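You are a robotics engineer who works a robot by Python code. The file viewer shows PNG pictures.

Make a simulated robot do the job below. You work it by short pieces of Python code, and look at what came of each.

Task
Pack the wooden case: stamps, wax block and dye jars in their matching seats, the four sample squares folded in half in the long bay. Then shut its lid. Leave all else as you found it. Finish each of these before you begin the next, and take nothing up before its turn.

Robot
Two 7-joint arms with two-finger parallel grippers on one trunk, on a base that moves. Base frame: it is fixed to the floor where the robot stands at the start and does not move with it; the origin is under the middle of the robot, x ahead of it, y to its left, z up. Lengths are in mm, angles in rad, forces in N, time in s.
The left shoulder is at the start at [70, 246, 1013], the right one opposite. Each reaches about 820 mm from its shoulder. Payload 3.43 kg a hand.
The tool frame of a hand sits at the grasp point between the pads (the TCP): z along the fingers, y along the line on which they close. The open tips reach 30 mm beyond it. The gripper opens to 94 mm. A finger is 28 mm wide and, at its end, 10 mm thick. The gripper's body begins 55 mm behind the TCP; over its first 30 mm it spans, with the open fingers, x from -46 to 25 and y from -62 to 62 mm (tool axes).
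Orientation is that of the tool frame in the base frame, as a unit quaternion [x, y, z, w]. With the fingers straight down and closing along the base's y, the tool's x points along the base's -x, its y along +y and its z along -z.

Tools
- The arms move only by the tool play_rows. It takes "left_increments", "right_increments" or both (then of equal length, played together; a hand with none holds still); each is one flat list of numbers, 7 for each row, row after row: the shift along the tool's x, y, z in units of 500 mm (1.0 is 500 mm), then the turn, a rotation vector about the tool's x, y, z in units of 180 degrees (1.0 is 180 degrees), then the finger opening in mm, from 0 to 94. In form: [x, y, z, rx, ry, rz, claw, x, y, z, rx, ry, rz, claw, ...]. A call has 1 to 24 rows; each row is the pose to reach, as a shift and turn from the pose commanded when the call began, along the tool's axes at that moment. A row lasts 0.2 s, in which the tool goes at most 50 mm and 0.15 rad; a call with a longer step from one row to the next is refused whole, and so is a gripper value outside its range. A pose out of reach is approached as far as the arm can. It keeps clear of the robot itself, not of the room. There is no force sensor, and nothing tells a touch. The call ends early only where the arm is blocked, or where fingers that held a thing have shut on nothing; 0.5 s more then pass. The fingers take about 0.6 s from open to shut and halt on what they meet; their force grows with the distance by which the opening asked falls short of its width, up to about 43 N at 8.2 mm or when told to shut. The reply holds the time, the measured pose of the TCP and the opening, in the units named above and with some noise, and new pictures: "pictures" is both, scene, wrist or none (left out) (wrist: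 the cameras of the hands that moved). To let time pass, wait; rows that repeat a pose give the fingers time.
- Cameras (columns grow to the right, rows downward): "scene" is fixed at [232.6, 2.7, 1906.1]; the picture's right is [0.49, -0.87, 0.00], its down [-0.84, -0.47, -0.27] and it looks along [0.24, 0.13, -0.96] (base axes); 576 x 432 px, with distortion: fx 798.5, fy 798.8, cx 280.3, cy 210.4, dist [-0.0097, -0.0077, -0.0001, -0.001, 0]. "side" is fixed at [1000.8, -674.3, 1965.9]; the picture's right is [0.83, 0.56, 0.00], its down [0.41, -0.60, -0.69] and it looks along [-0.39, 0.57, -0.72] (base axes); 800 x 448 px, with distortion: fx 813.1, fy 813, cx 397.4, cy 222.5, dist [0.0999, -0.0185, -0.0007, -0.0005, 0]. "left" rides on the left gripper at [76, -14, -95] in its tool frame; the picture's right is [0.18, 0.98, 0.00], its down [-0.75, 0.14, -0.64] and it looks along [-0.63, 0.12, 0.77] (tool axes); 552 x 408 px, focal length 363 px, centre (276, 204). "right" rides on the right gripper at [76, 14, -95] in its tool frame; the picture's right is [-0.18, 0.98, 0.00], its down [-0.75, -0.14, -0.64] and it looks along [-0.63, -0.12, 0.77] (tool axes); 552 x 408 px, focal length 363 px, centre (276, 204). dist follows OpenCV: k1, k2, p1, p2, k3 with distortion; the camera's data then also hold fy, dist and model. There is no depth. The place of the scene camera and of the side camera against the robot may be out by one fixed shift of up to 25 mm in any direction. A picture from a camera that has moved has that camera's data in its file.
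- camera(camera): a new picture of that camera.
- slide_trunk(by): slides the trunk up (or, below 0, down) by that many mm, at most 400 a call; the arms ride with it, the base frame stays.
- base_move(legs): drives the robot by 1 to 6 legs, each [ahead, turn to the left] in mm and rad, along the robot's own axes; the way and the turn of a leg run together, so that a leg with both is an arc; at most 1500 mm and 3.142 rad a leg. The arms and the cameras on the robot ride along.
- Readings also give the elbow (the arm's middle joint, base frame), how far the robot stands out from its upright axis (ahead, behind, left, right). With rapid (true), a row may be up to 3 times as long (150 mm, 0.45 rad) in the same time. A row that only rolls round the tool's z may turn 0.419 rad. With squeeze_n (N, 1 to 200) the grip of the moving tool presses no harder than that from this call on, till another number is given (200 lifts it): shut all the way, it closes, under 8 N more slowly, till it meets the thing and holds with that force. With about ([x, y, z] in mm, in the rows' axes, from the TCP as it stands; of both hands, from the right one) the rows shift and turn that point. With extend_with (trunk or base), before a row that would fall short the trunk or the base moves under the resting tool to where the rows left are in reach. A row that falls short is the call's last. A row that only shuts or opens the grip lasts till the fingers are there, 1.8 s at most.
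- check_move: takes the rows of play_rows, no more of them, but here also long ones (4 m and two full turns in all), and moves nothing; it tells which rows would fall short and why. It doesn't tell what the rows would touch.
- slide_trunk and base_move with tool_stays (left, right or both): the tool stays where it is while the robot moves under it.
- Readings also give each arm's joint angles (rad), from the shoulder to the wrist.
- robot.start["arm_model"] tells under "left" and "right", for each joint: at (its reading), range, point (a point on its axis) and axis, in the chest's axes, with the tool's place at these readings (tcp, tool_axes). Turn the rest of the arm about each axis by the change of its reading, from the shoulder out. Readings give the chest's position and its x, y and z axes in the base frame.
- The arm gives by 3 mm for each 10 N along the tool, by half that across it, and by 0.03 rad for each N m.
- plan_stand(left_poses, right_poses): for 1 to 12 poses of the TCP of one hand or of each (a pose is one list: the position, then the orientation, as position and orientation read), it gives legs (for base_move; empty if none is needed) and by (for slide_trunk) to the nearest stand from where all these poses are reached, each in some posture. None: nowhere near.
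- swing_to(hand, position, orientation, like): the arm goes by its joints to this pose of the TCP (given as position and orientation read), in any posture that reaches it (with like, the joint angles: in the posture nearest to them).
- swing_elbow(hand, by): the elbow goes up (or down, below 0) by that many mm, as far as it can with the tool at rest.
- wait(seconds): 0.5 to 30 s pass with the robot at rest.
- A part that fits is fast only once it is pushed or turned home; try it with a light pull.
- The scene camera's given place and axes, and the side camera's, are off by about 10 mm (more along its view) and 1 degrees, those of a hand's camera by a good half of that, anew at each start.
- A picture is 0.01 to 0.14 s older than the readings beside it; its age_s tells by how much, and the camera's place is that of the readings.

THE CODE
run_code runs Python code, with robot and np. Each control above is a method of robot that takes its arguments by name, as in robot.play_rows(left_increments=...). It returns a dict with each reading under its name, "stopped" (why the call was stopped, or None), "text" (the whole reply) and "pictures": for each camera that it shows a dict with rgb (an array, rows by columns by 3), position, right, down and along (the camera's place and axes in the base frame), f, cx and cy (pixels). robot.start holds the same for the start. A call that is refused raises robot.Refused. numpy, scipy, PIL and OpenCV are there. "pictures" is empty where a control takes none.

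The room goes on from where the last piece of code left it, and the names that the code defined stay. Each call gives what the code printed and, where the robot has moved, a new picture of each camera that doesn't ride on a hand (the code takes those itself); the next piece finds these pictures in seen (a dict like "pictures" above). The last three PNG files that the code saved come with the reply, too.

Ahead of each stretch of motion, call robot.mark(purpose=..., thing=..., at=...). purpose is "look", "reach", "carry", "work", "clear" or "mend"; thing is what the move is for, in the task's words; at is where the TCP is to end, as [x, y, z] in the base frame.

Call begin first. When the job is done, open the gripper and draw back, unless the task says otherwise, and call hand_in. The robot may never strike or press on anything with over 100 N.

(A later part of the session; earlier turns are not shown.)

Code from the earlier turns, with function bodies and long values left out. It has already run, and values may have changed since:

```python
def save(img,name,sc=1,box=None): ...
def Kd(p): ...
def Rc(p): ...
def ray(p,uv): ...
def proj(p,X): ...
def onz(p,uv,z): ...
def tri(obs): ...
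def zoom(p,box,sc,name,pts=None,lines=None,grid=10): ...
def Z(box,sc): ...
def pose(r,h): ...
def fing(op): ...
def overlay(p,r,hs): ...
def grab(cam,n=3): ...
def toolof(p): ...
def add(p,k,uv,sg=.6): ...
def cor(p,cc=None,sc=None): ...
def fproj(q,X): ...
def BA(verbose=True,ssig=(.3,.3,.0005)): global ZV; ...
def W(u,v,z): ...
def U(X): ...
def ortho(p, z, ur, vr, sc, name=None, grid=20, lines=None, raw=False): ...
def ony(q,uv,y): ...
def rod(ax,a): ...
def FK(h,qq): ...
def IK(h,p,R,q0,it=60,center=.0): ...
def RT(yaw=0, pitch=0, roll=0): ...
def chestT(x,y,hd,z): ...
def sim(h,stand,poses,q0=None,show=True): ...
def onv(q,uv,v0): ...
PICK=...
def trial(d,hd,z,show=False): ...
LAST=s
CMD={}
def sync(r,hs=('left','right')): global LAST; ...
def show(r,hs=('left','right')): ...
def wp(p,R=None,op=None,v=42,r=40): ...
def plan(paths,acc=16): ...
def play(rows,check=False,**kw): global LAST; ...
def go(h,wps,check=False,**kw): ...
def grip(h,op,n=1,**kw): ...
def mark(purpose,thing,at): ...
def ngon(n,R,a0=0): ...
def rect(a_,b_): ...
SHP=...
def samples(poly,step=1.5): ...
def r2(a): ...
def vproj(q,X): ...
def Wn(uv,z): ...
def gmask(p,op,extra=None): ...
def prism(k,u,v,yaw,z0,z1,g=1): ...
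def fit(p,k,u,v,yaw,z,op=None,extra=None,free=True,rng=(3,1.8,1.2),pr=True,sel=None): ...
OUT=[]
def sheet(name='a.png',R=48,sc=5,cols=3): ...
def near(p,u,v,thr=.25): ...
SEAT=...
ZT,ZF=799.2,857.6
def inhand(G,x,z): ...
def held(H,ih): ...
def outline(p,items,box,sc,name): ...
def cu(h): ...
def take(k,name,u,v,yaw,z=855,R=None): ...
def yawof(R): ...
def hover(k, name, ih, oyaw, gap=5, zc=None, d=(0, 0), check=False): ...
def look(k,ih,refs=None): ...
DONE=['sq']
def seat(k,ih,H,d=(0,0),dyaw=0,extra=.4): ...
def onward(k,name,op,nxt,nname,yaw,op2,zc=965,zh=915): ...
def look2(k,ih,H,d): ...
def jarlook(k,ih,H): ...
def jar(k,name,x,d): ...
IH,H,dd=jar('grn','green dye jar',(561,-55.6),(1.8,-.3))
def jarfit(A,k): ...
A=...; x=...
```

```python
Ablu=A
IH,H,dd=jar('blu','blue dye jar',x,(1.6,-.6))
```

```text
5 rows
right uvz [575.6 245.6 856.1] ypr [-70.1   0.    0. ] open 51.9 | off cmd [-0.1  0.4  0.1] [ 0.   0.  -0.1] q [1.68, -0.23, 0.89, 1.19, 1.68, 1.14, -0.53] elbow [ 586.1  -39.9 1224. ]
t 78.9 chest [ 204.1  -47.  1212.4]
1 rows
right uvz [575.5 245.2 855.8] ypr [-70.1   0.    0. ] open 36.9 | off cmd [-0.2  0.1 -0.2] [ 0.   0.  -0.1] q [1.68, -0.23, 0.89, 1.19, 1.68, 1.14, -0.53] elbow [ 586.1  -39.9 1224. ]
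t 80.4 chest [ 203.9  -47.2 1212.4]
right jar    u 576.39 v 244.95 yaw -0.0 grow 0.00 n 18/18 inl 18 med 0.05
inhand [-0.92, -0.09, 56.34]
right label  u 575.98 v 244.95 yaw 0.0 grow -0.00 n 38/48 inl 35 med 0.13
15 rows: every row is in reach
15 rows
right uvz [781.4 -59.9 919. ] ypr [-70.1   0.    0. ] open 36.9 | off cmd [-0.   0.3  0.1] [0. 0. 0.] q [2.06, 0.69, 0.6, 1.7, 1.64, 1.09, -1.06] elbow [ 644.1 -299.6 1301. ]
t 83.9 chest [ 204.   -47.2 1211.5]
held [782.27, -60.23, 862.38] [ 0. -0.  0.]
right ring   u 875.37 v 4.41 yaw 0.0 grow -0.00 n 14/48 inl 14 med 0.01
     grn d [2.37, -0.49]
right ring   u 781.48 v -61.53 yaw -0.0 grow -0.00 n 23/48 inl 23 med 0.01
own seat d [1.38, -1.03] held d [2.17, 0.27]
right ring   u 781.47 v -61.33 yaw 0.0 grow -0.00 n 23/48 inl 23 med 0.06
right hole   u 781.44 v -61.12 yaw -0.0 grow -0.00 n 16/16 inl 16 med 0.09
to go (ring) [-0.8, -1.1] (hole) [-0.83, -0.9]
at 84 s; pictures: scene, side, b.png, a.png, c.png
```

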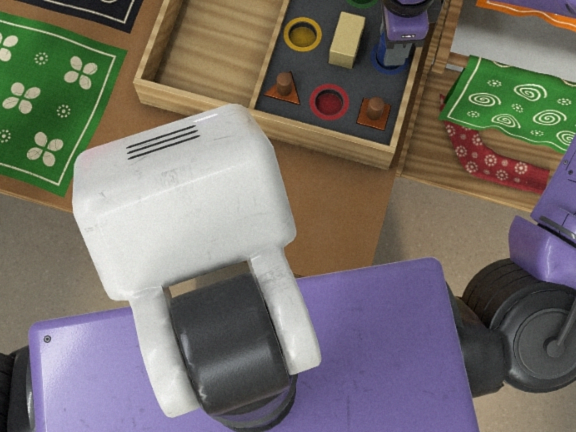

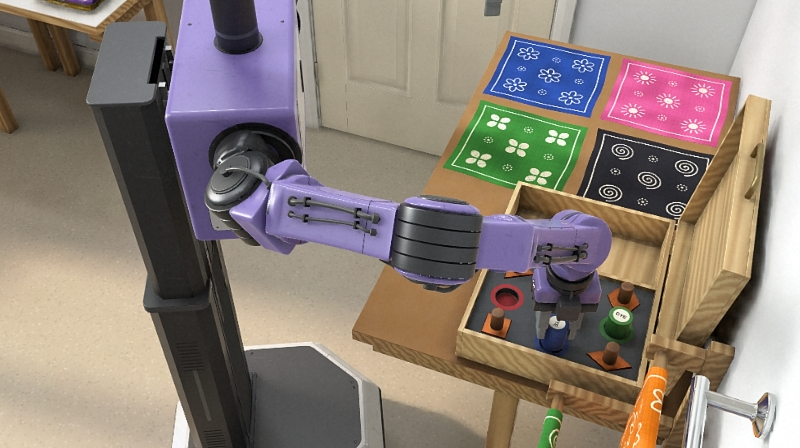

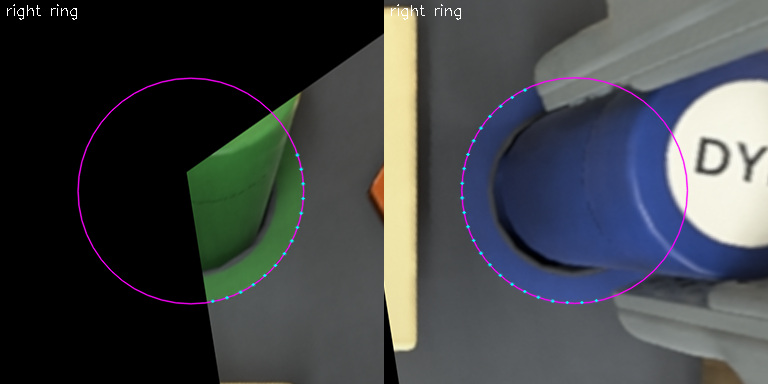

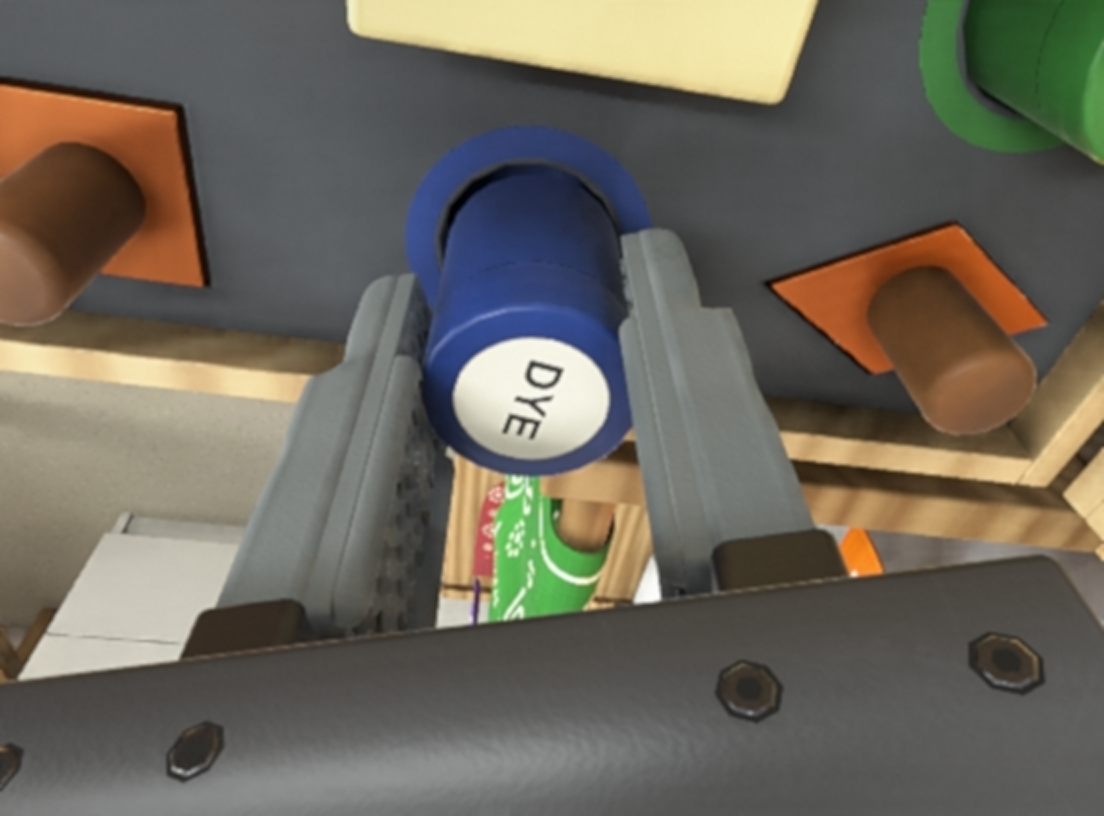

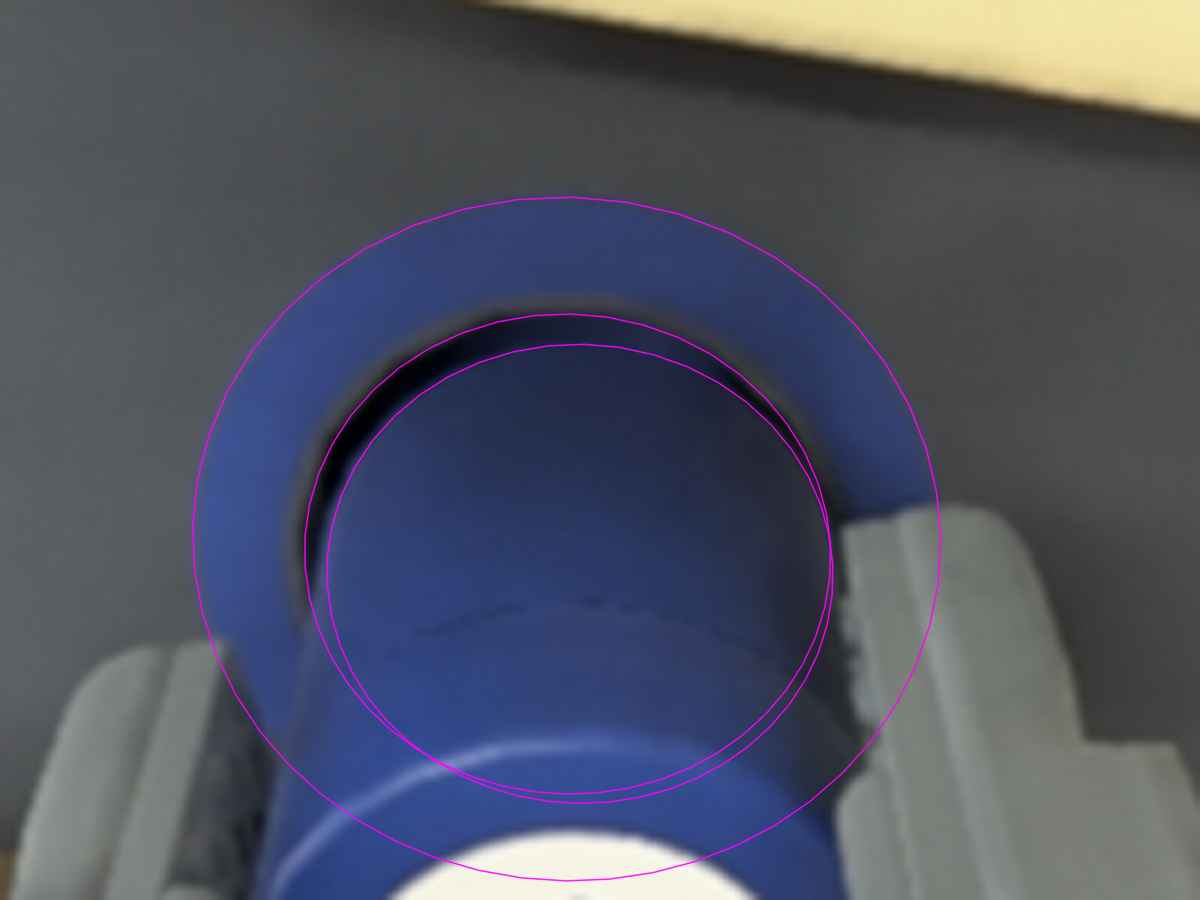

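```python
if seat('blu',IH,H,(-.8,-1.0),extra=.1):
    A=onward('blu','blue dye jar',48,'yel','yellow dye jar',-70,52,zh=918); x=jarfit(A,'yel')
```

```text
4 rows
right uvz [780.5 -61.1 902.5] ypr [-70.1   0.    0. ] open 36.9 | off cmd [-0.2  0.1  0.6] [0. 0. 0.] q [2.02, 0.69, 0.6, 1.69, 1.63, 1.05, -1.04] elbow [ 647.9 -296.4 1292. ]
t 85.3 chest [ 204.1  -47.3 1211.5]
seated? [781.2 -61.3 845.9] [0. 0. 0.]
knob change 3.1
1 rows
right uvz [780.6 -61.  902.4] ypr [-70.1   0.    0. ] open 47.9 | off cmd [-0.1  0.2  0.5] [0. 0. 0.] q [2.02, 0.69, 0.6, 1.69, 1.63, 1.05, -1.04] elbow [ 647.9 -296.4 1292. ]
t 85.8 chest [ 204.   -47.3 1211.6]
14 rows: every row is in reach
14 rows
right uvz [485.4 174.5 918.1] ypr [-70.1   0.    0. ] open 51.9 | off cmd [-0.7  0.2  0.1] [-0.  -0.  -0.1] q [1.96, -0.1, 0.98, 1.78, 1.61, 1.06, -0.12] elbow [ 594.7  -73.7 1306. ]
t 89.3 chest [ 203.9  -47.2 1212.3]
right label  u 485.99 v 175.09 yaw 0.0 grow -0.14 n 48/48 inl 48 med 0.01
right jar    u 485.96 v 175.32 yaw 0.0 grow 0.00 n 18/18 inl 18 med 0.09
at 89 s; pictures: scene, side, c.png, a.png
```

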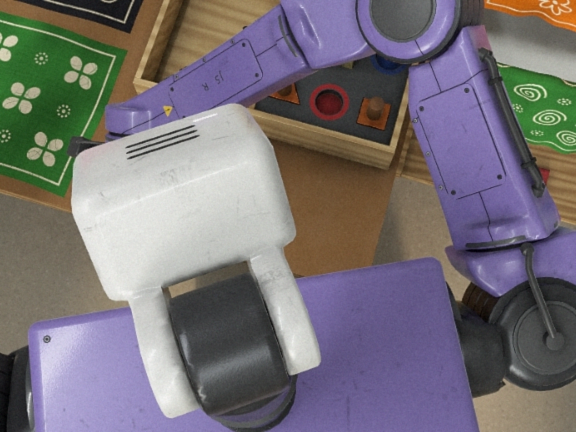

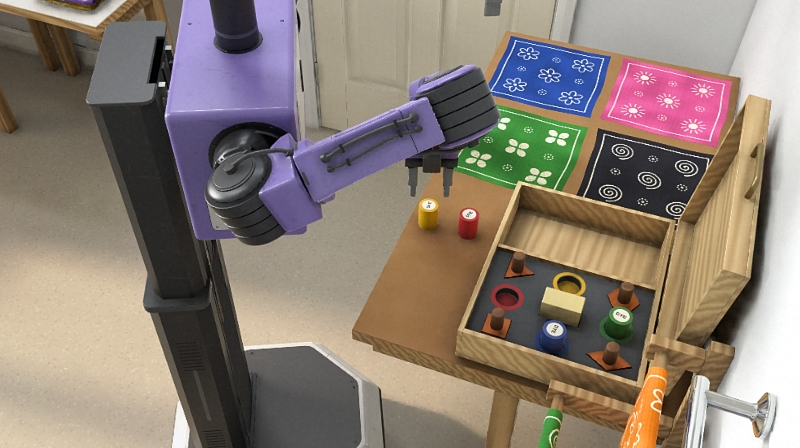

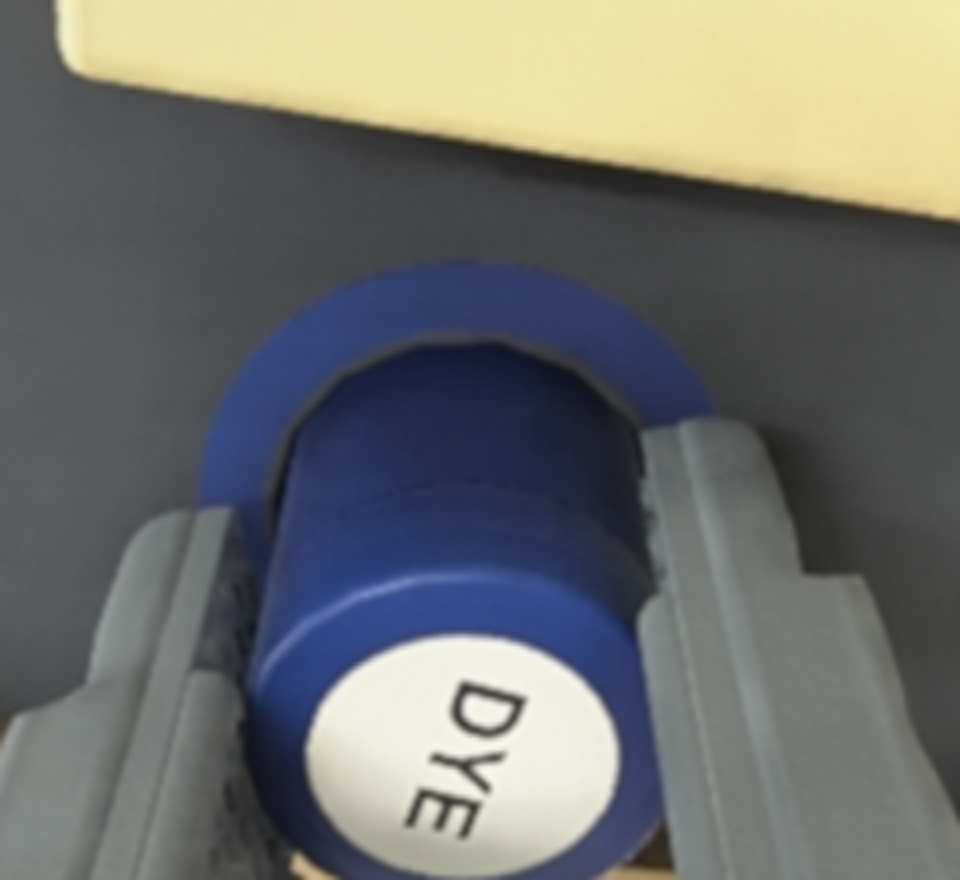

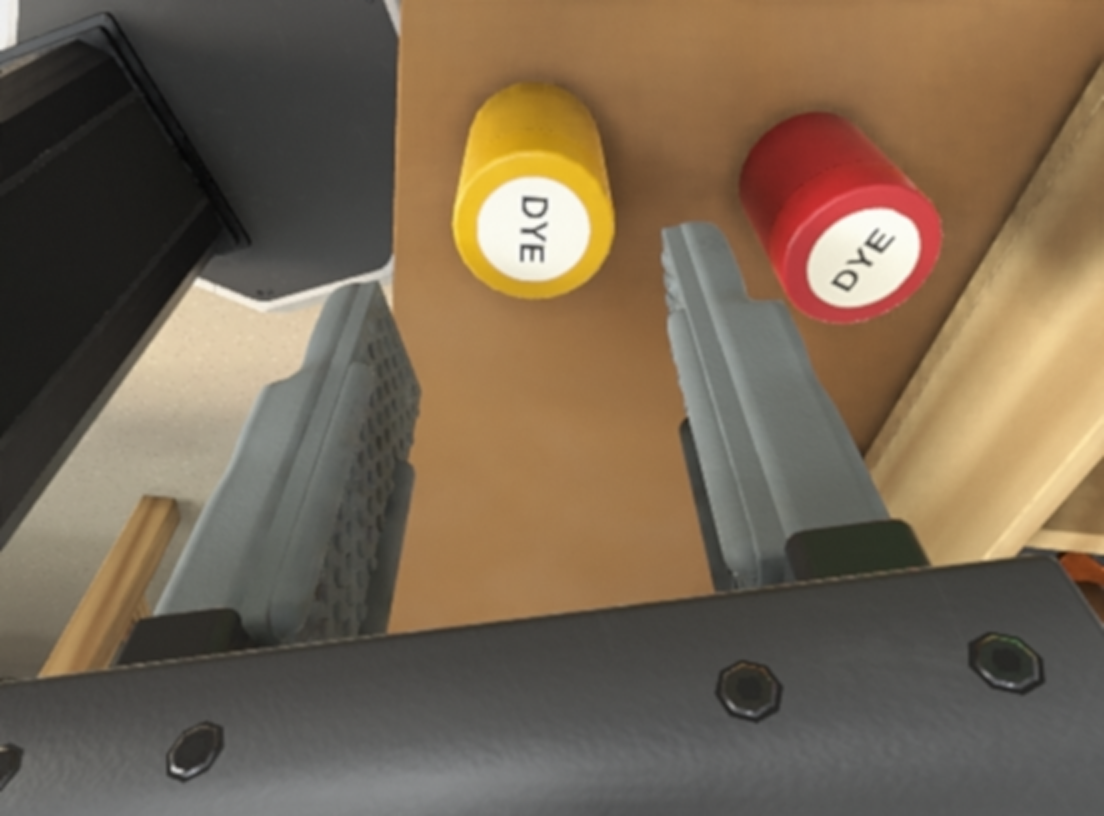

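```python
IH,H,dd=jar('yel','yellow dye jar',x,(1.2,-.5))
```

```text
5 rows
right uvz [486.2 175.7 855.6] ypr [-70.1  -0.1   0.1] open 51.9 | off cmd [-0.3  0.5 -0.4] [-0.1 -0.1 -0.1] q [1.82, -0.16, 0.88, 1.69, 1.54, 0.98, -0.06] elbow [ 593.8  -55.  1264. ]
t 90.7 chest [ 204.   -47.1 1212.3]
1 rows
right uvz [486.5 175.4 856.1] ypr [-70.1   0.1   0.1] open 37.0 | off cmd [0.  0.1 0.1] [ 0.1 -0.1 -0.1] q [1.82, -0.16, 0.88, 1.69, 1.54, 0.98, -0.06] elbow [ 593.6  -56.  1265. ]
t 92.1 chest [ 203.9  -47.1 1212.3]
right jar    u 487.17 v 174.94 yaw 0.0 grow 0.00 n 18/18 inl 18 med 0.09
inhand [-0.99, -0.44, 56.44]
right label  u 487.07 v 175.01 yaw -0.0 grow -0.00 n 38/48 inl 26 med 0.21
14 rows: every row is in reach
14 rows
right uvz [781.   71.3 919. ] ypr [-70.1   0.1   0.1] open 37.0 | off cmd [-0.4 -0.  -0. ] [ 0.1 -0.1 -0. ] q [1.87, 0.35, 0.79, 1.37, 1.73, 1.18, -1.03] elbow [ 653.6 -191.9 1275. ]
t 95.6 chest [ 204.1  -47.4 1211.7]
held [781.52, 71.02, 862.22] [0.  0.  0.1]
right ring   u 687.98 v 5.24 yaw 0.0 grow -0.00 n 38/48 inl 38 med 0.01
     red d [0.78, 0.04]
ring no edges
     blu d [0.0, 0.0]
right ring   u 874.54 v 4.39 yaw -0.0 grow -0.00 n 15/48 inl 15 med 0.10
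     grn d [1.54, -0.51]
right ring   u 781.47 v 70.80 yaw -0.0 grow -0.00 n 23/48 inl 23 med 0.01
own seat d [1.37, -0.0] held d [1.42, 0.22]
right ring   u 781.49 v 70.95 yaw 0.0 grow -0.00 n 23/48 inl 23 med 0.00
right hole   u 781.35 v 70.86 yaw 0.0 grow -0.00 n 13/16 inl 13 med 0.05
to go (ring) [-0.03, -0.07] (hole) [-0.17, -0.16]
at 96 s; pictures: scene, side, b.png, a.png, c.png
```

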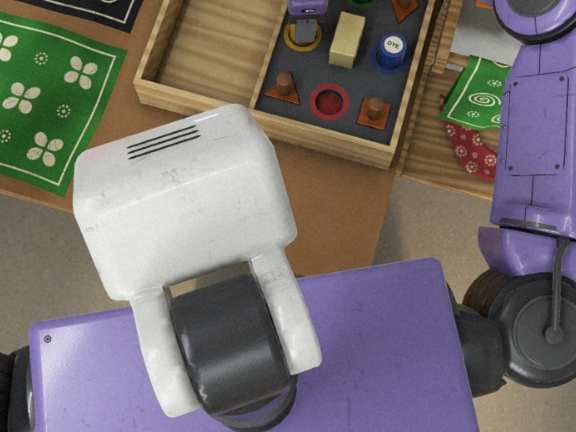

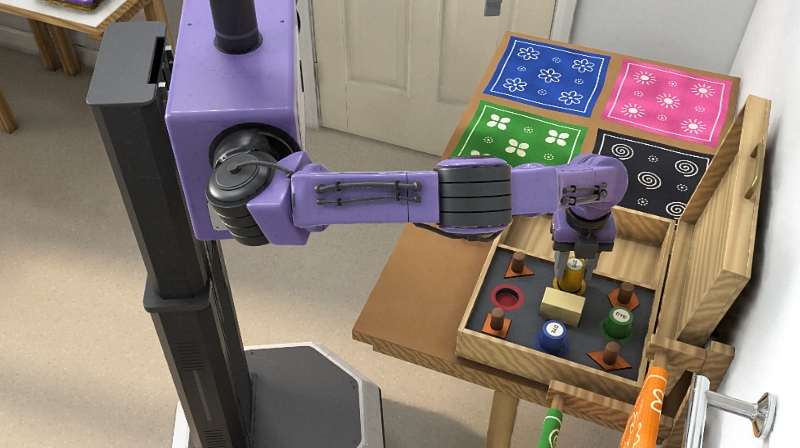

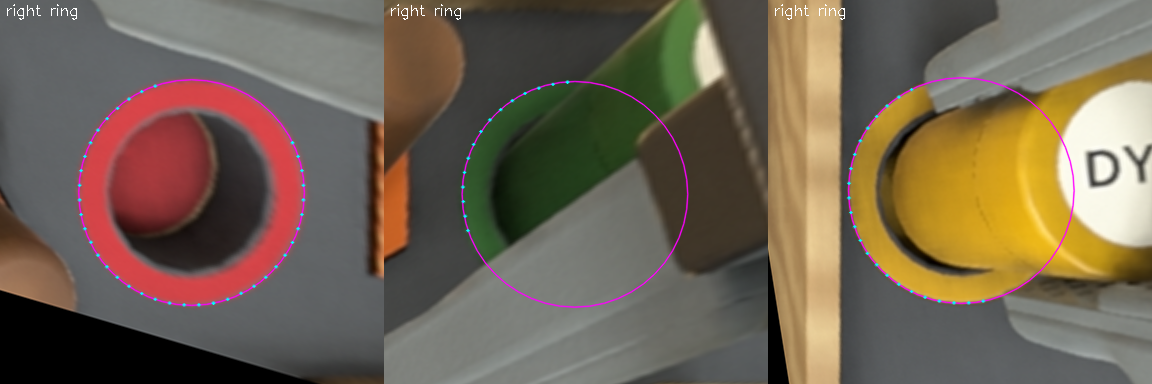

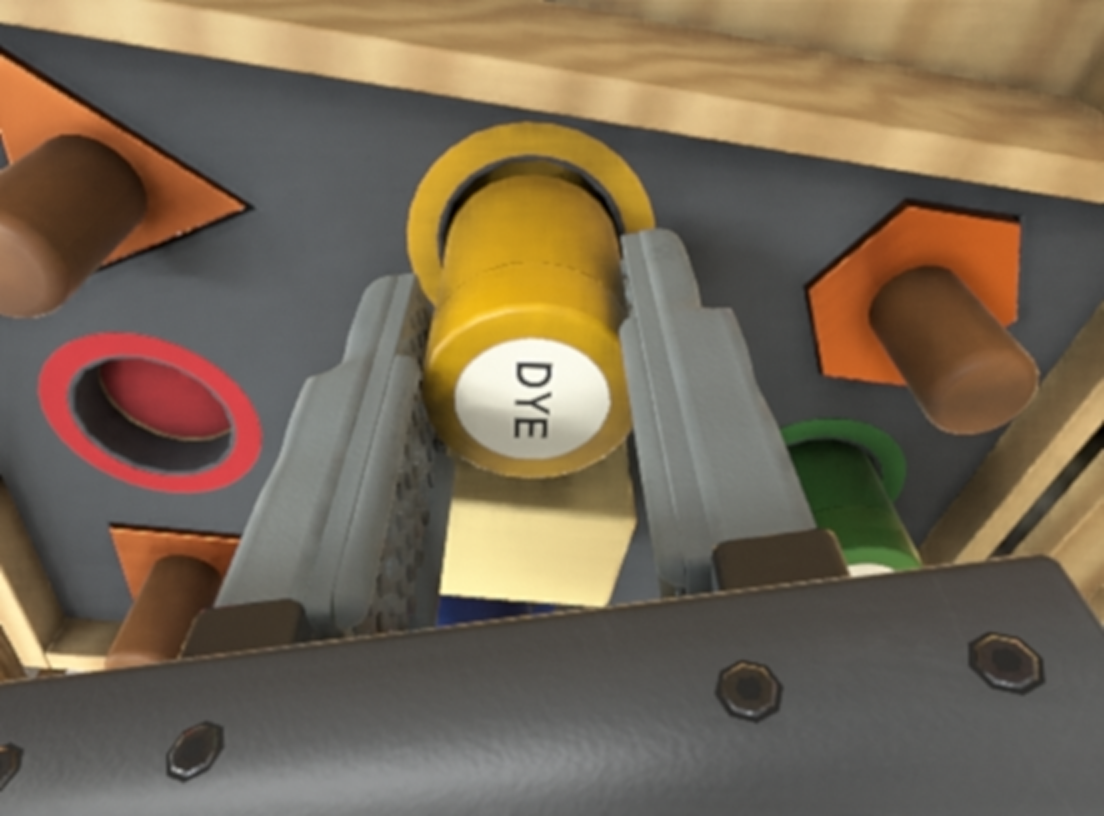

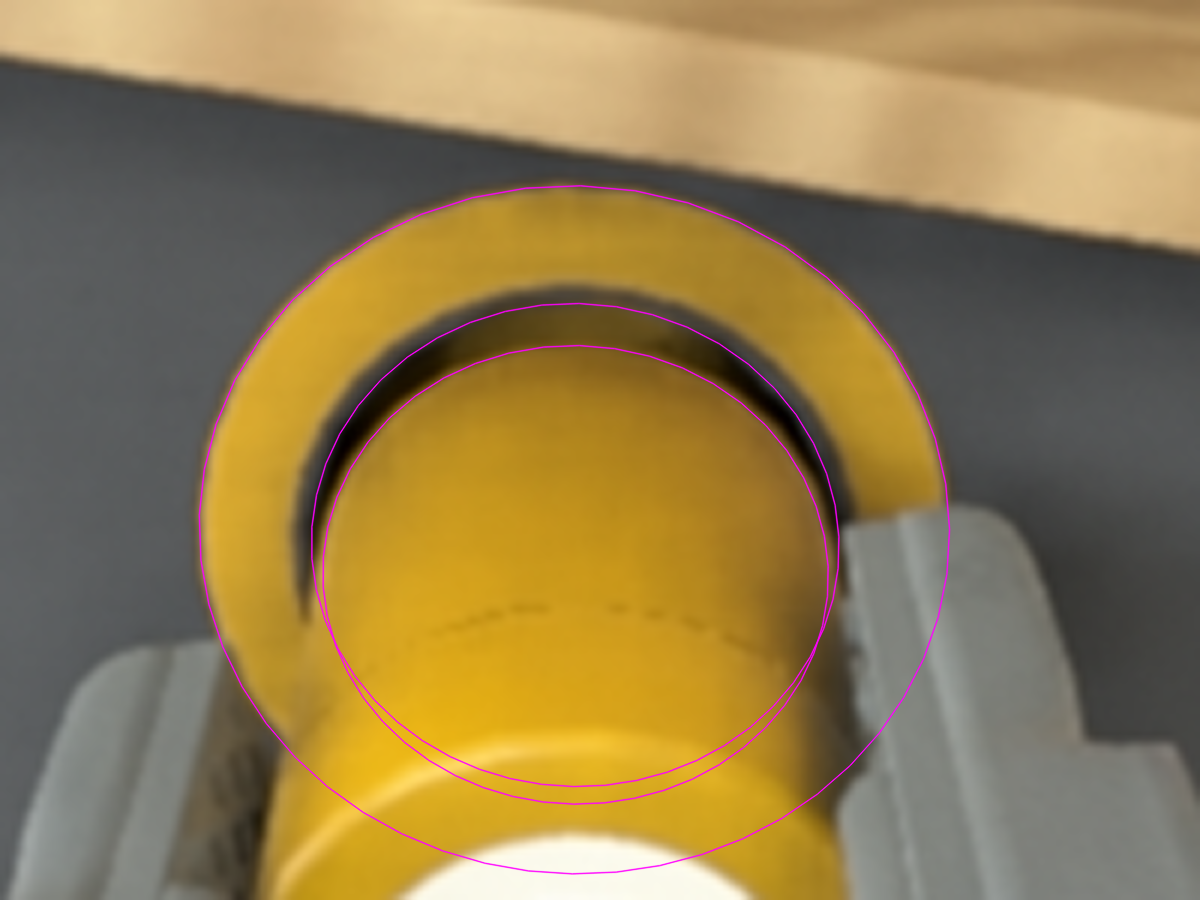

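```python
if seat('yel',IH,H,(-.1,-.1),extra=.1):
    A=onward('yel','yellow dye jar',48,'red','red dye jar',-70,52,zh=918); x=jarfit(A,'red')
    assert np.abs(x-PICK['red']).max()<2.5
    IH,H,dd=jar('red','red dye jar',x,(1.1,-.6))
```

```text
4 rows
right uvz [780.7  71.8 902.4] ypr [-70.1   0.1   0.1] open 37.0 | off cmd [-0.6  0.5  0.3] [ 0.1 -0.1 -0. ] q [1.84, 0.34, 0.79, 1.35, 1.72, 1.16, -1.02] elbow [ 655.4 -188.3 1265. ]
t 96.7 chest [ 204.1  -47.2 1211.7]
seated? [781.4  71.5 845.5] [ 0.  -0.   0.1]
knob change 5.2
1 rows
right uvz [781.2  71.1 902.2] ypr [-70.1   0.1   0.1] open 48.0 | off cmd [-0.1 -0.2  0.1] [ 0.1 -0.1 -0. ] q [1.84, 0.34, 0.79, 1.35, 1.72, 1.16, -1.02] elbow [ 655.4 -188.3 1265. ]
t 97.3 chest [ 204.1  -47.3 1211.7]
11 rows: every row is in reach
11 rows
right uvz [565.8 179.4 918.3] ypr [-70.1  -0.1   0.1] open 52.0 | off cmd [-0.2  0.2  0.3] [-0.1 -0.1 -0.1] q [1.92, -0.0, 0.93, 1.63, 1.65, 1.11, -0.37] elbow [ 614.3  -95.5 1294. ]
t 100.0 chest [ 203.9  -47.3 1213.3]
right label  u 566.07 v 180.12 yaw 0.0 grow -0.06 n 48/48 inl 48 med 0.00
right jar    u 565.94 v 180.22 yaw 0.0 grow 0.00 n 18/18 inl 18 med 0.01
5 rows
right uvz [566.3 180.4 856.3] ypr [-70.1   0.    0. ] open 52.0 | off cmd [-0.2  0.3  0.3] [-0.  -0.  -0.1] q [1.79, -0.07, 0.85, 1.54, 1.62, 1.01, -0.33] elbow [ 612.2  -77.7 1256. ]
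t 101.4 chest [ 204.   -47.1 1212.6]
1 rows
right uvz [566.4 180.1 855.6] ypr [-70.1  -0.1   0.1] open 37.1 | off cmd [-0.1 -0.1 -0.4] [-0.1 -0.1 -0.1] q [1.79, -0.07, 0.85, 1.54, 1.61, 1.01, -0.33] elbow [ 612.2  -77.7 1256. ]
t 102.8 chest [ 204.   -47.3 1212.6]
right jar    u 567.08 v 180.41 yaw 0.0 grow 0.00 n 18/18 inl 18 med 0.01
inhand [-0.31, -0.13, 56.1]
right label  u 566.87 v 180.58 yaw 0.0 grow -0.00 n 38/48 inl 35 med 0.20
11 rows: every row is in reach
11 rows
right uvz [687.7   5.1 918.7] ypr [-70.1  -0.1   0.1] open 37.0 | off cmd [-0.6  0.2  0. ] [-0.1 -0.1  0. ] q [2.06, 0.55, 0.68, 1.91, 1.56, 1.04, -0.67] elbow [ 645.8 -256.9 1314. ]
t 105.5 chest [ 204.1  -47.4 1212.7]
held [688.3, 5.25, 862.3] [ 0.  0. -0.]
right ring   u 781.91 v 70.30 yaw -0.0 grow 0.00 n 14/48 inl 14 med 0.03
     yel d [1.81, -0.5]
ring no edges
     blu d [0.0, 0.0]
right ring   u 688.18 v 4.50 yaw -0.0 grow -0.00 n 23/48 inl 23 med 0.00
own seat d [0.98, -0.7] held d [1.1, 0.05]
right ring   u 688.19 v 4.70 yaw 0.0 grow -0.00 n 23/48 inl 23 med 0.01
right hole   u 687.99 v 4.75 yaw 0.0 grow -0.00 n 16/16 inl 16 med 0.09
to go (ring) [-0.11, -0.54] (hole) [-0.31, -0.5]
at 105 s; pictures: scene, side, b.png, a.png, c.png
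```

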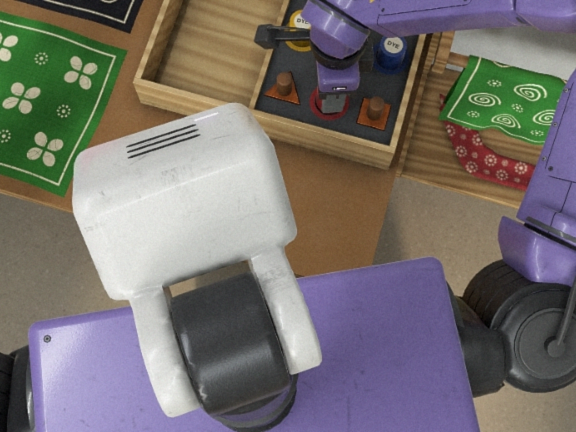

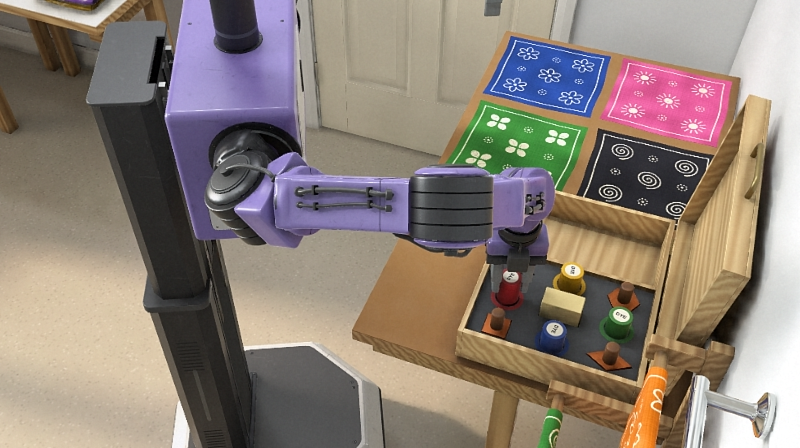

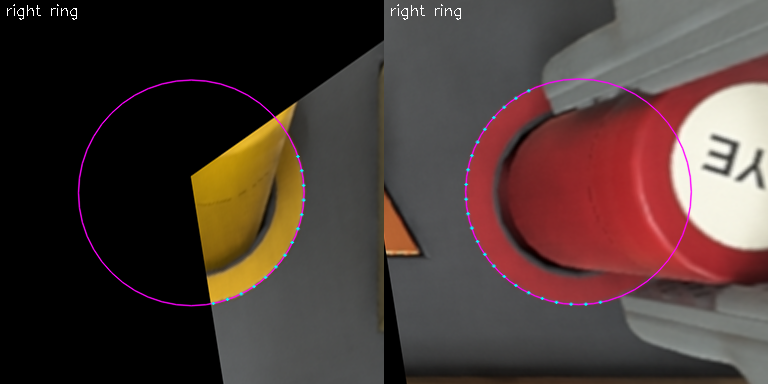

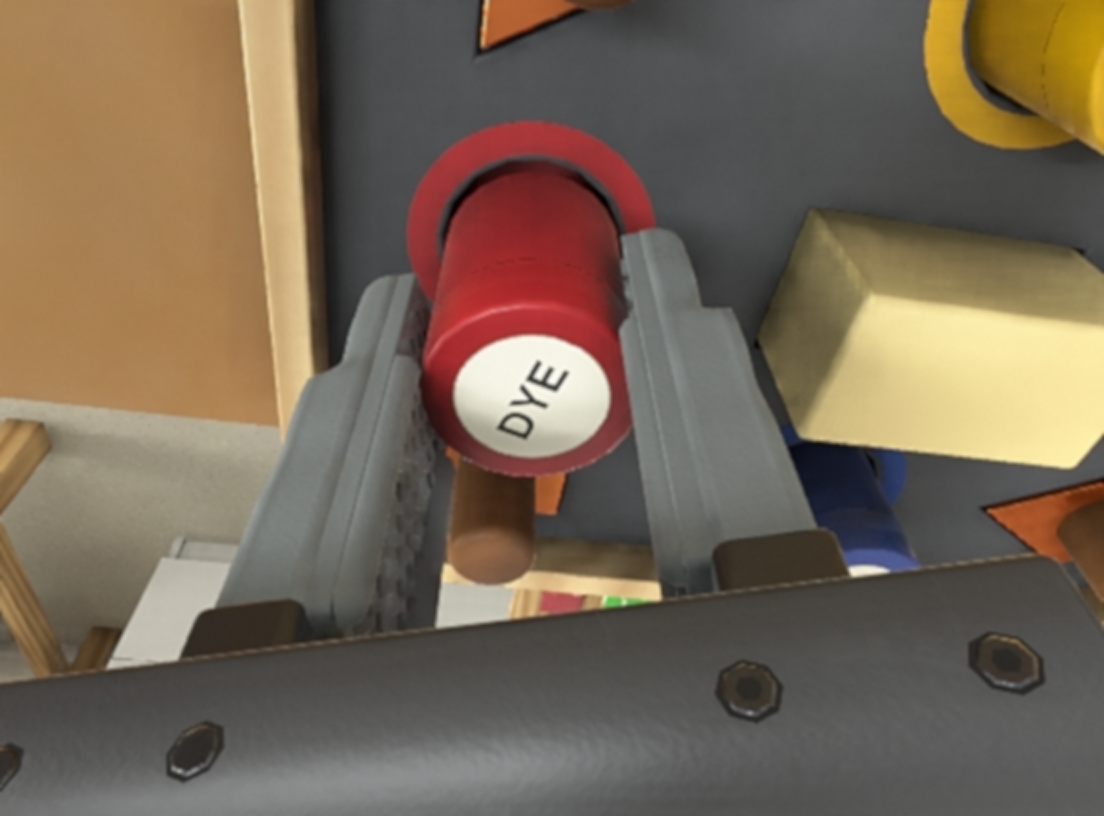

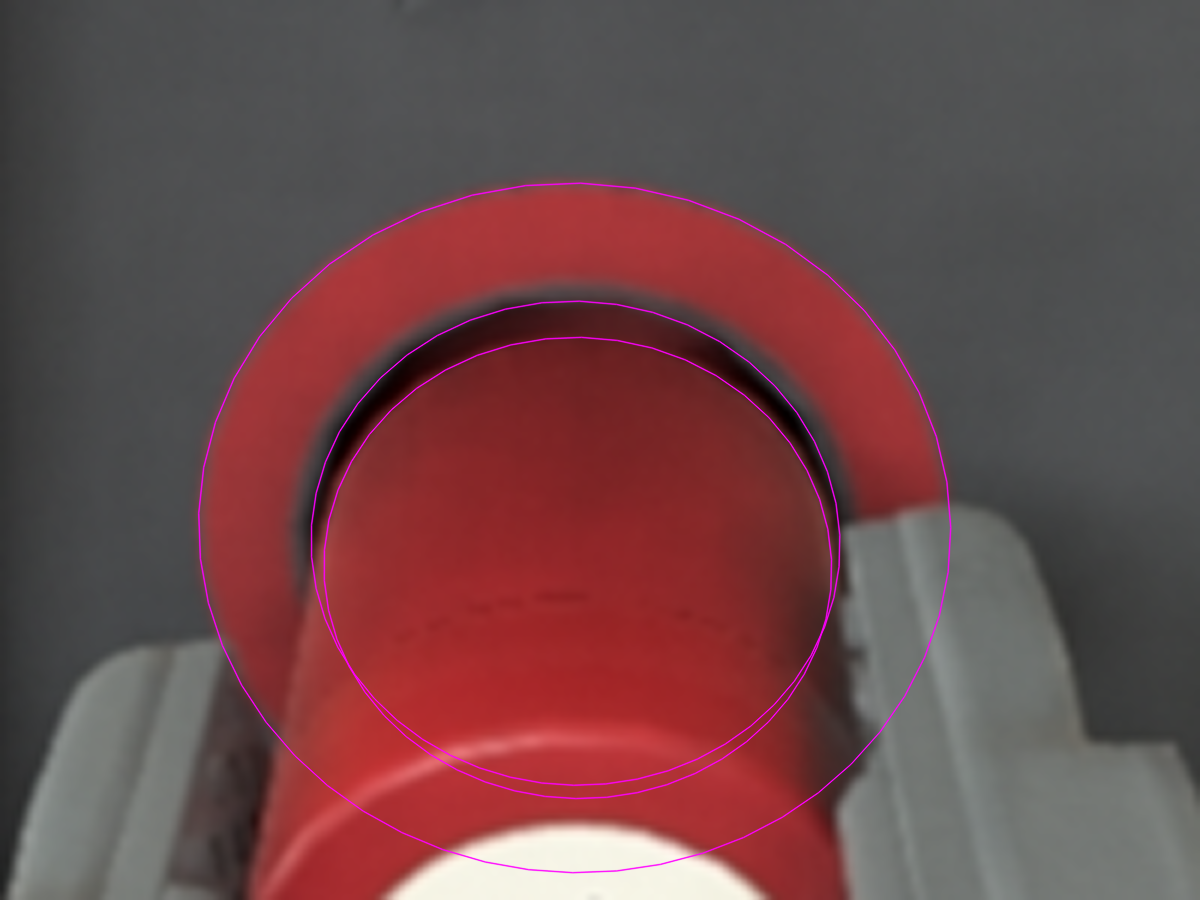

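```python
if seat('red',IH,H,(-.2,-.5),extra=.1):
    mark('clear','red dye jar',CMD['right'][0]+[0,0,70]); grip('right',48); DONE.append('red')
PS=grab('side',6); PC=grab('scene',6); PL=grab('left',4)
ortho(PL,800,(430,1020),(280,890),2,'a.png',50); ortho(PS,800,(430,1020),(280,890),2,'b.png',50);
```

```text
4 rows
right uvz [688.1   4.6 902.3] ypr [-70.1  -0.1   0.1] open 37.0 | off cmd [-0.   0.2  0.6] [-0.1 -0.1  0. ] q [2.02, 0.54, 0.68, 1.89, 1.54, 1.01, -0.65] elbow [ 649.8 -252.8 1305. ]
t 106.6 chest [ 204.1  -47.2 1212.7]
seated? [688.7   4.9 846. ] [-0.  0.  0.]
knob change 5.8
1 rows
right uvz [688.1   4.6 902.1] ypr [-70.1  -0.1   0.1] open 48.0 | off cmd [-0.   0.2  0.4] [-0.1 -0.1  0. ] q [2.02, 0.54, 0.68, 1.89, 1.54, 1.01, -0.65] elbow [ 649.8 -252.8 1305. ]
t 107.2 chest [ 204.   -47.3 1212.7]
at 107 s; pictures: scene, side, c.png, a.png, b.png
```

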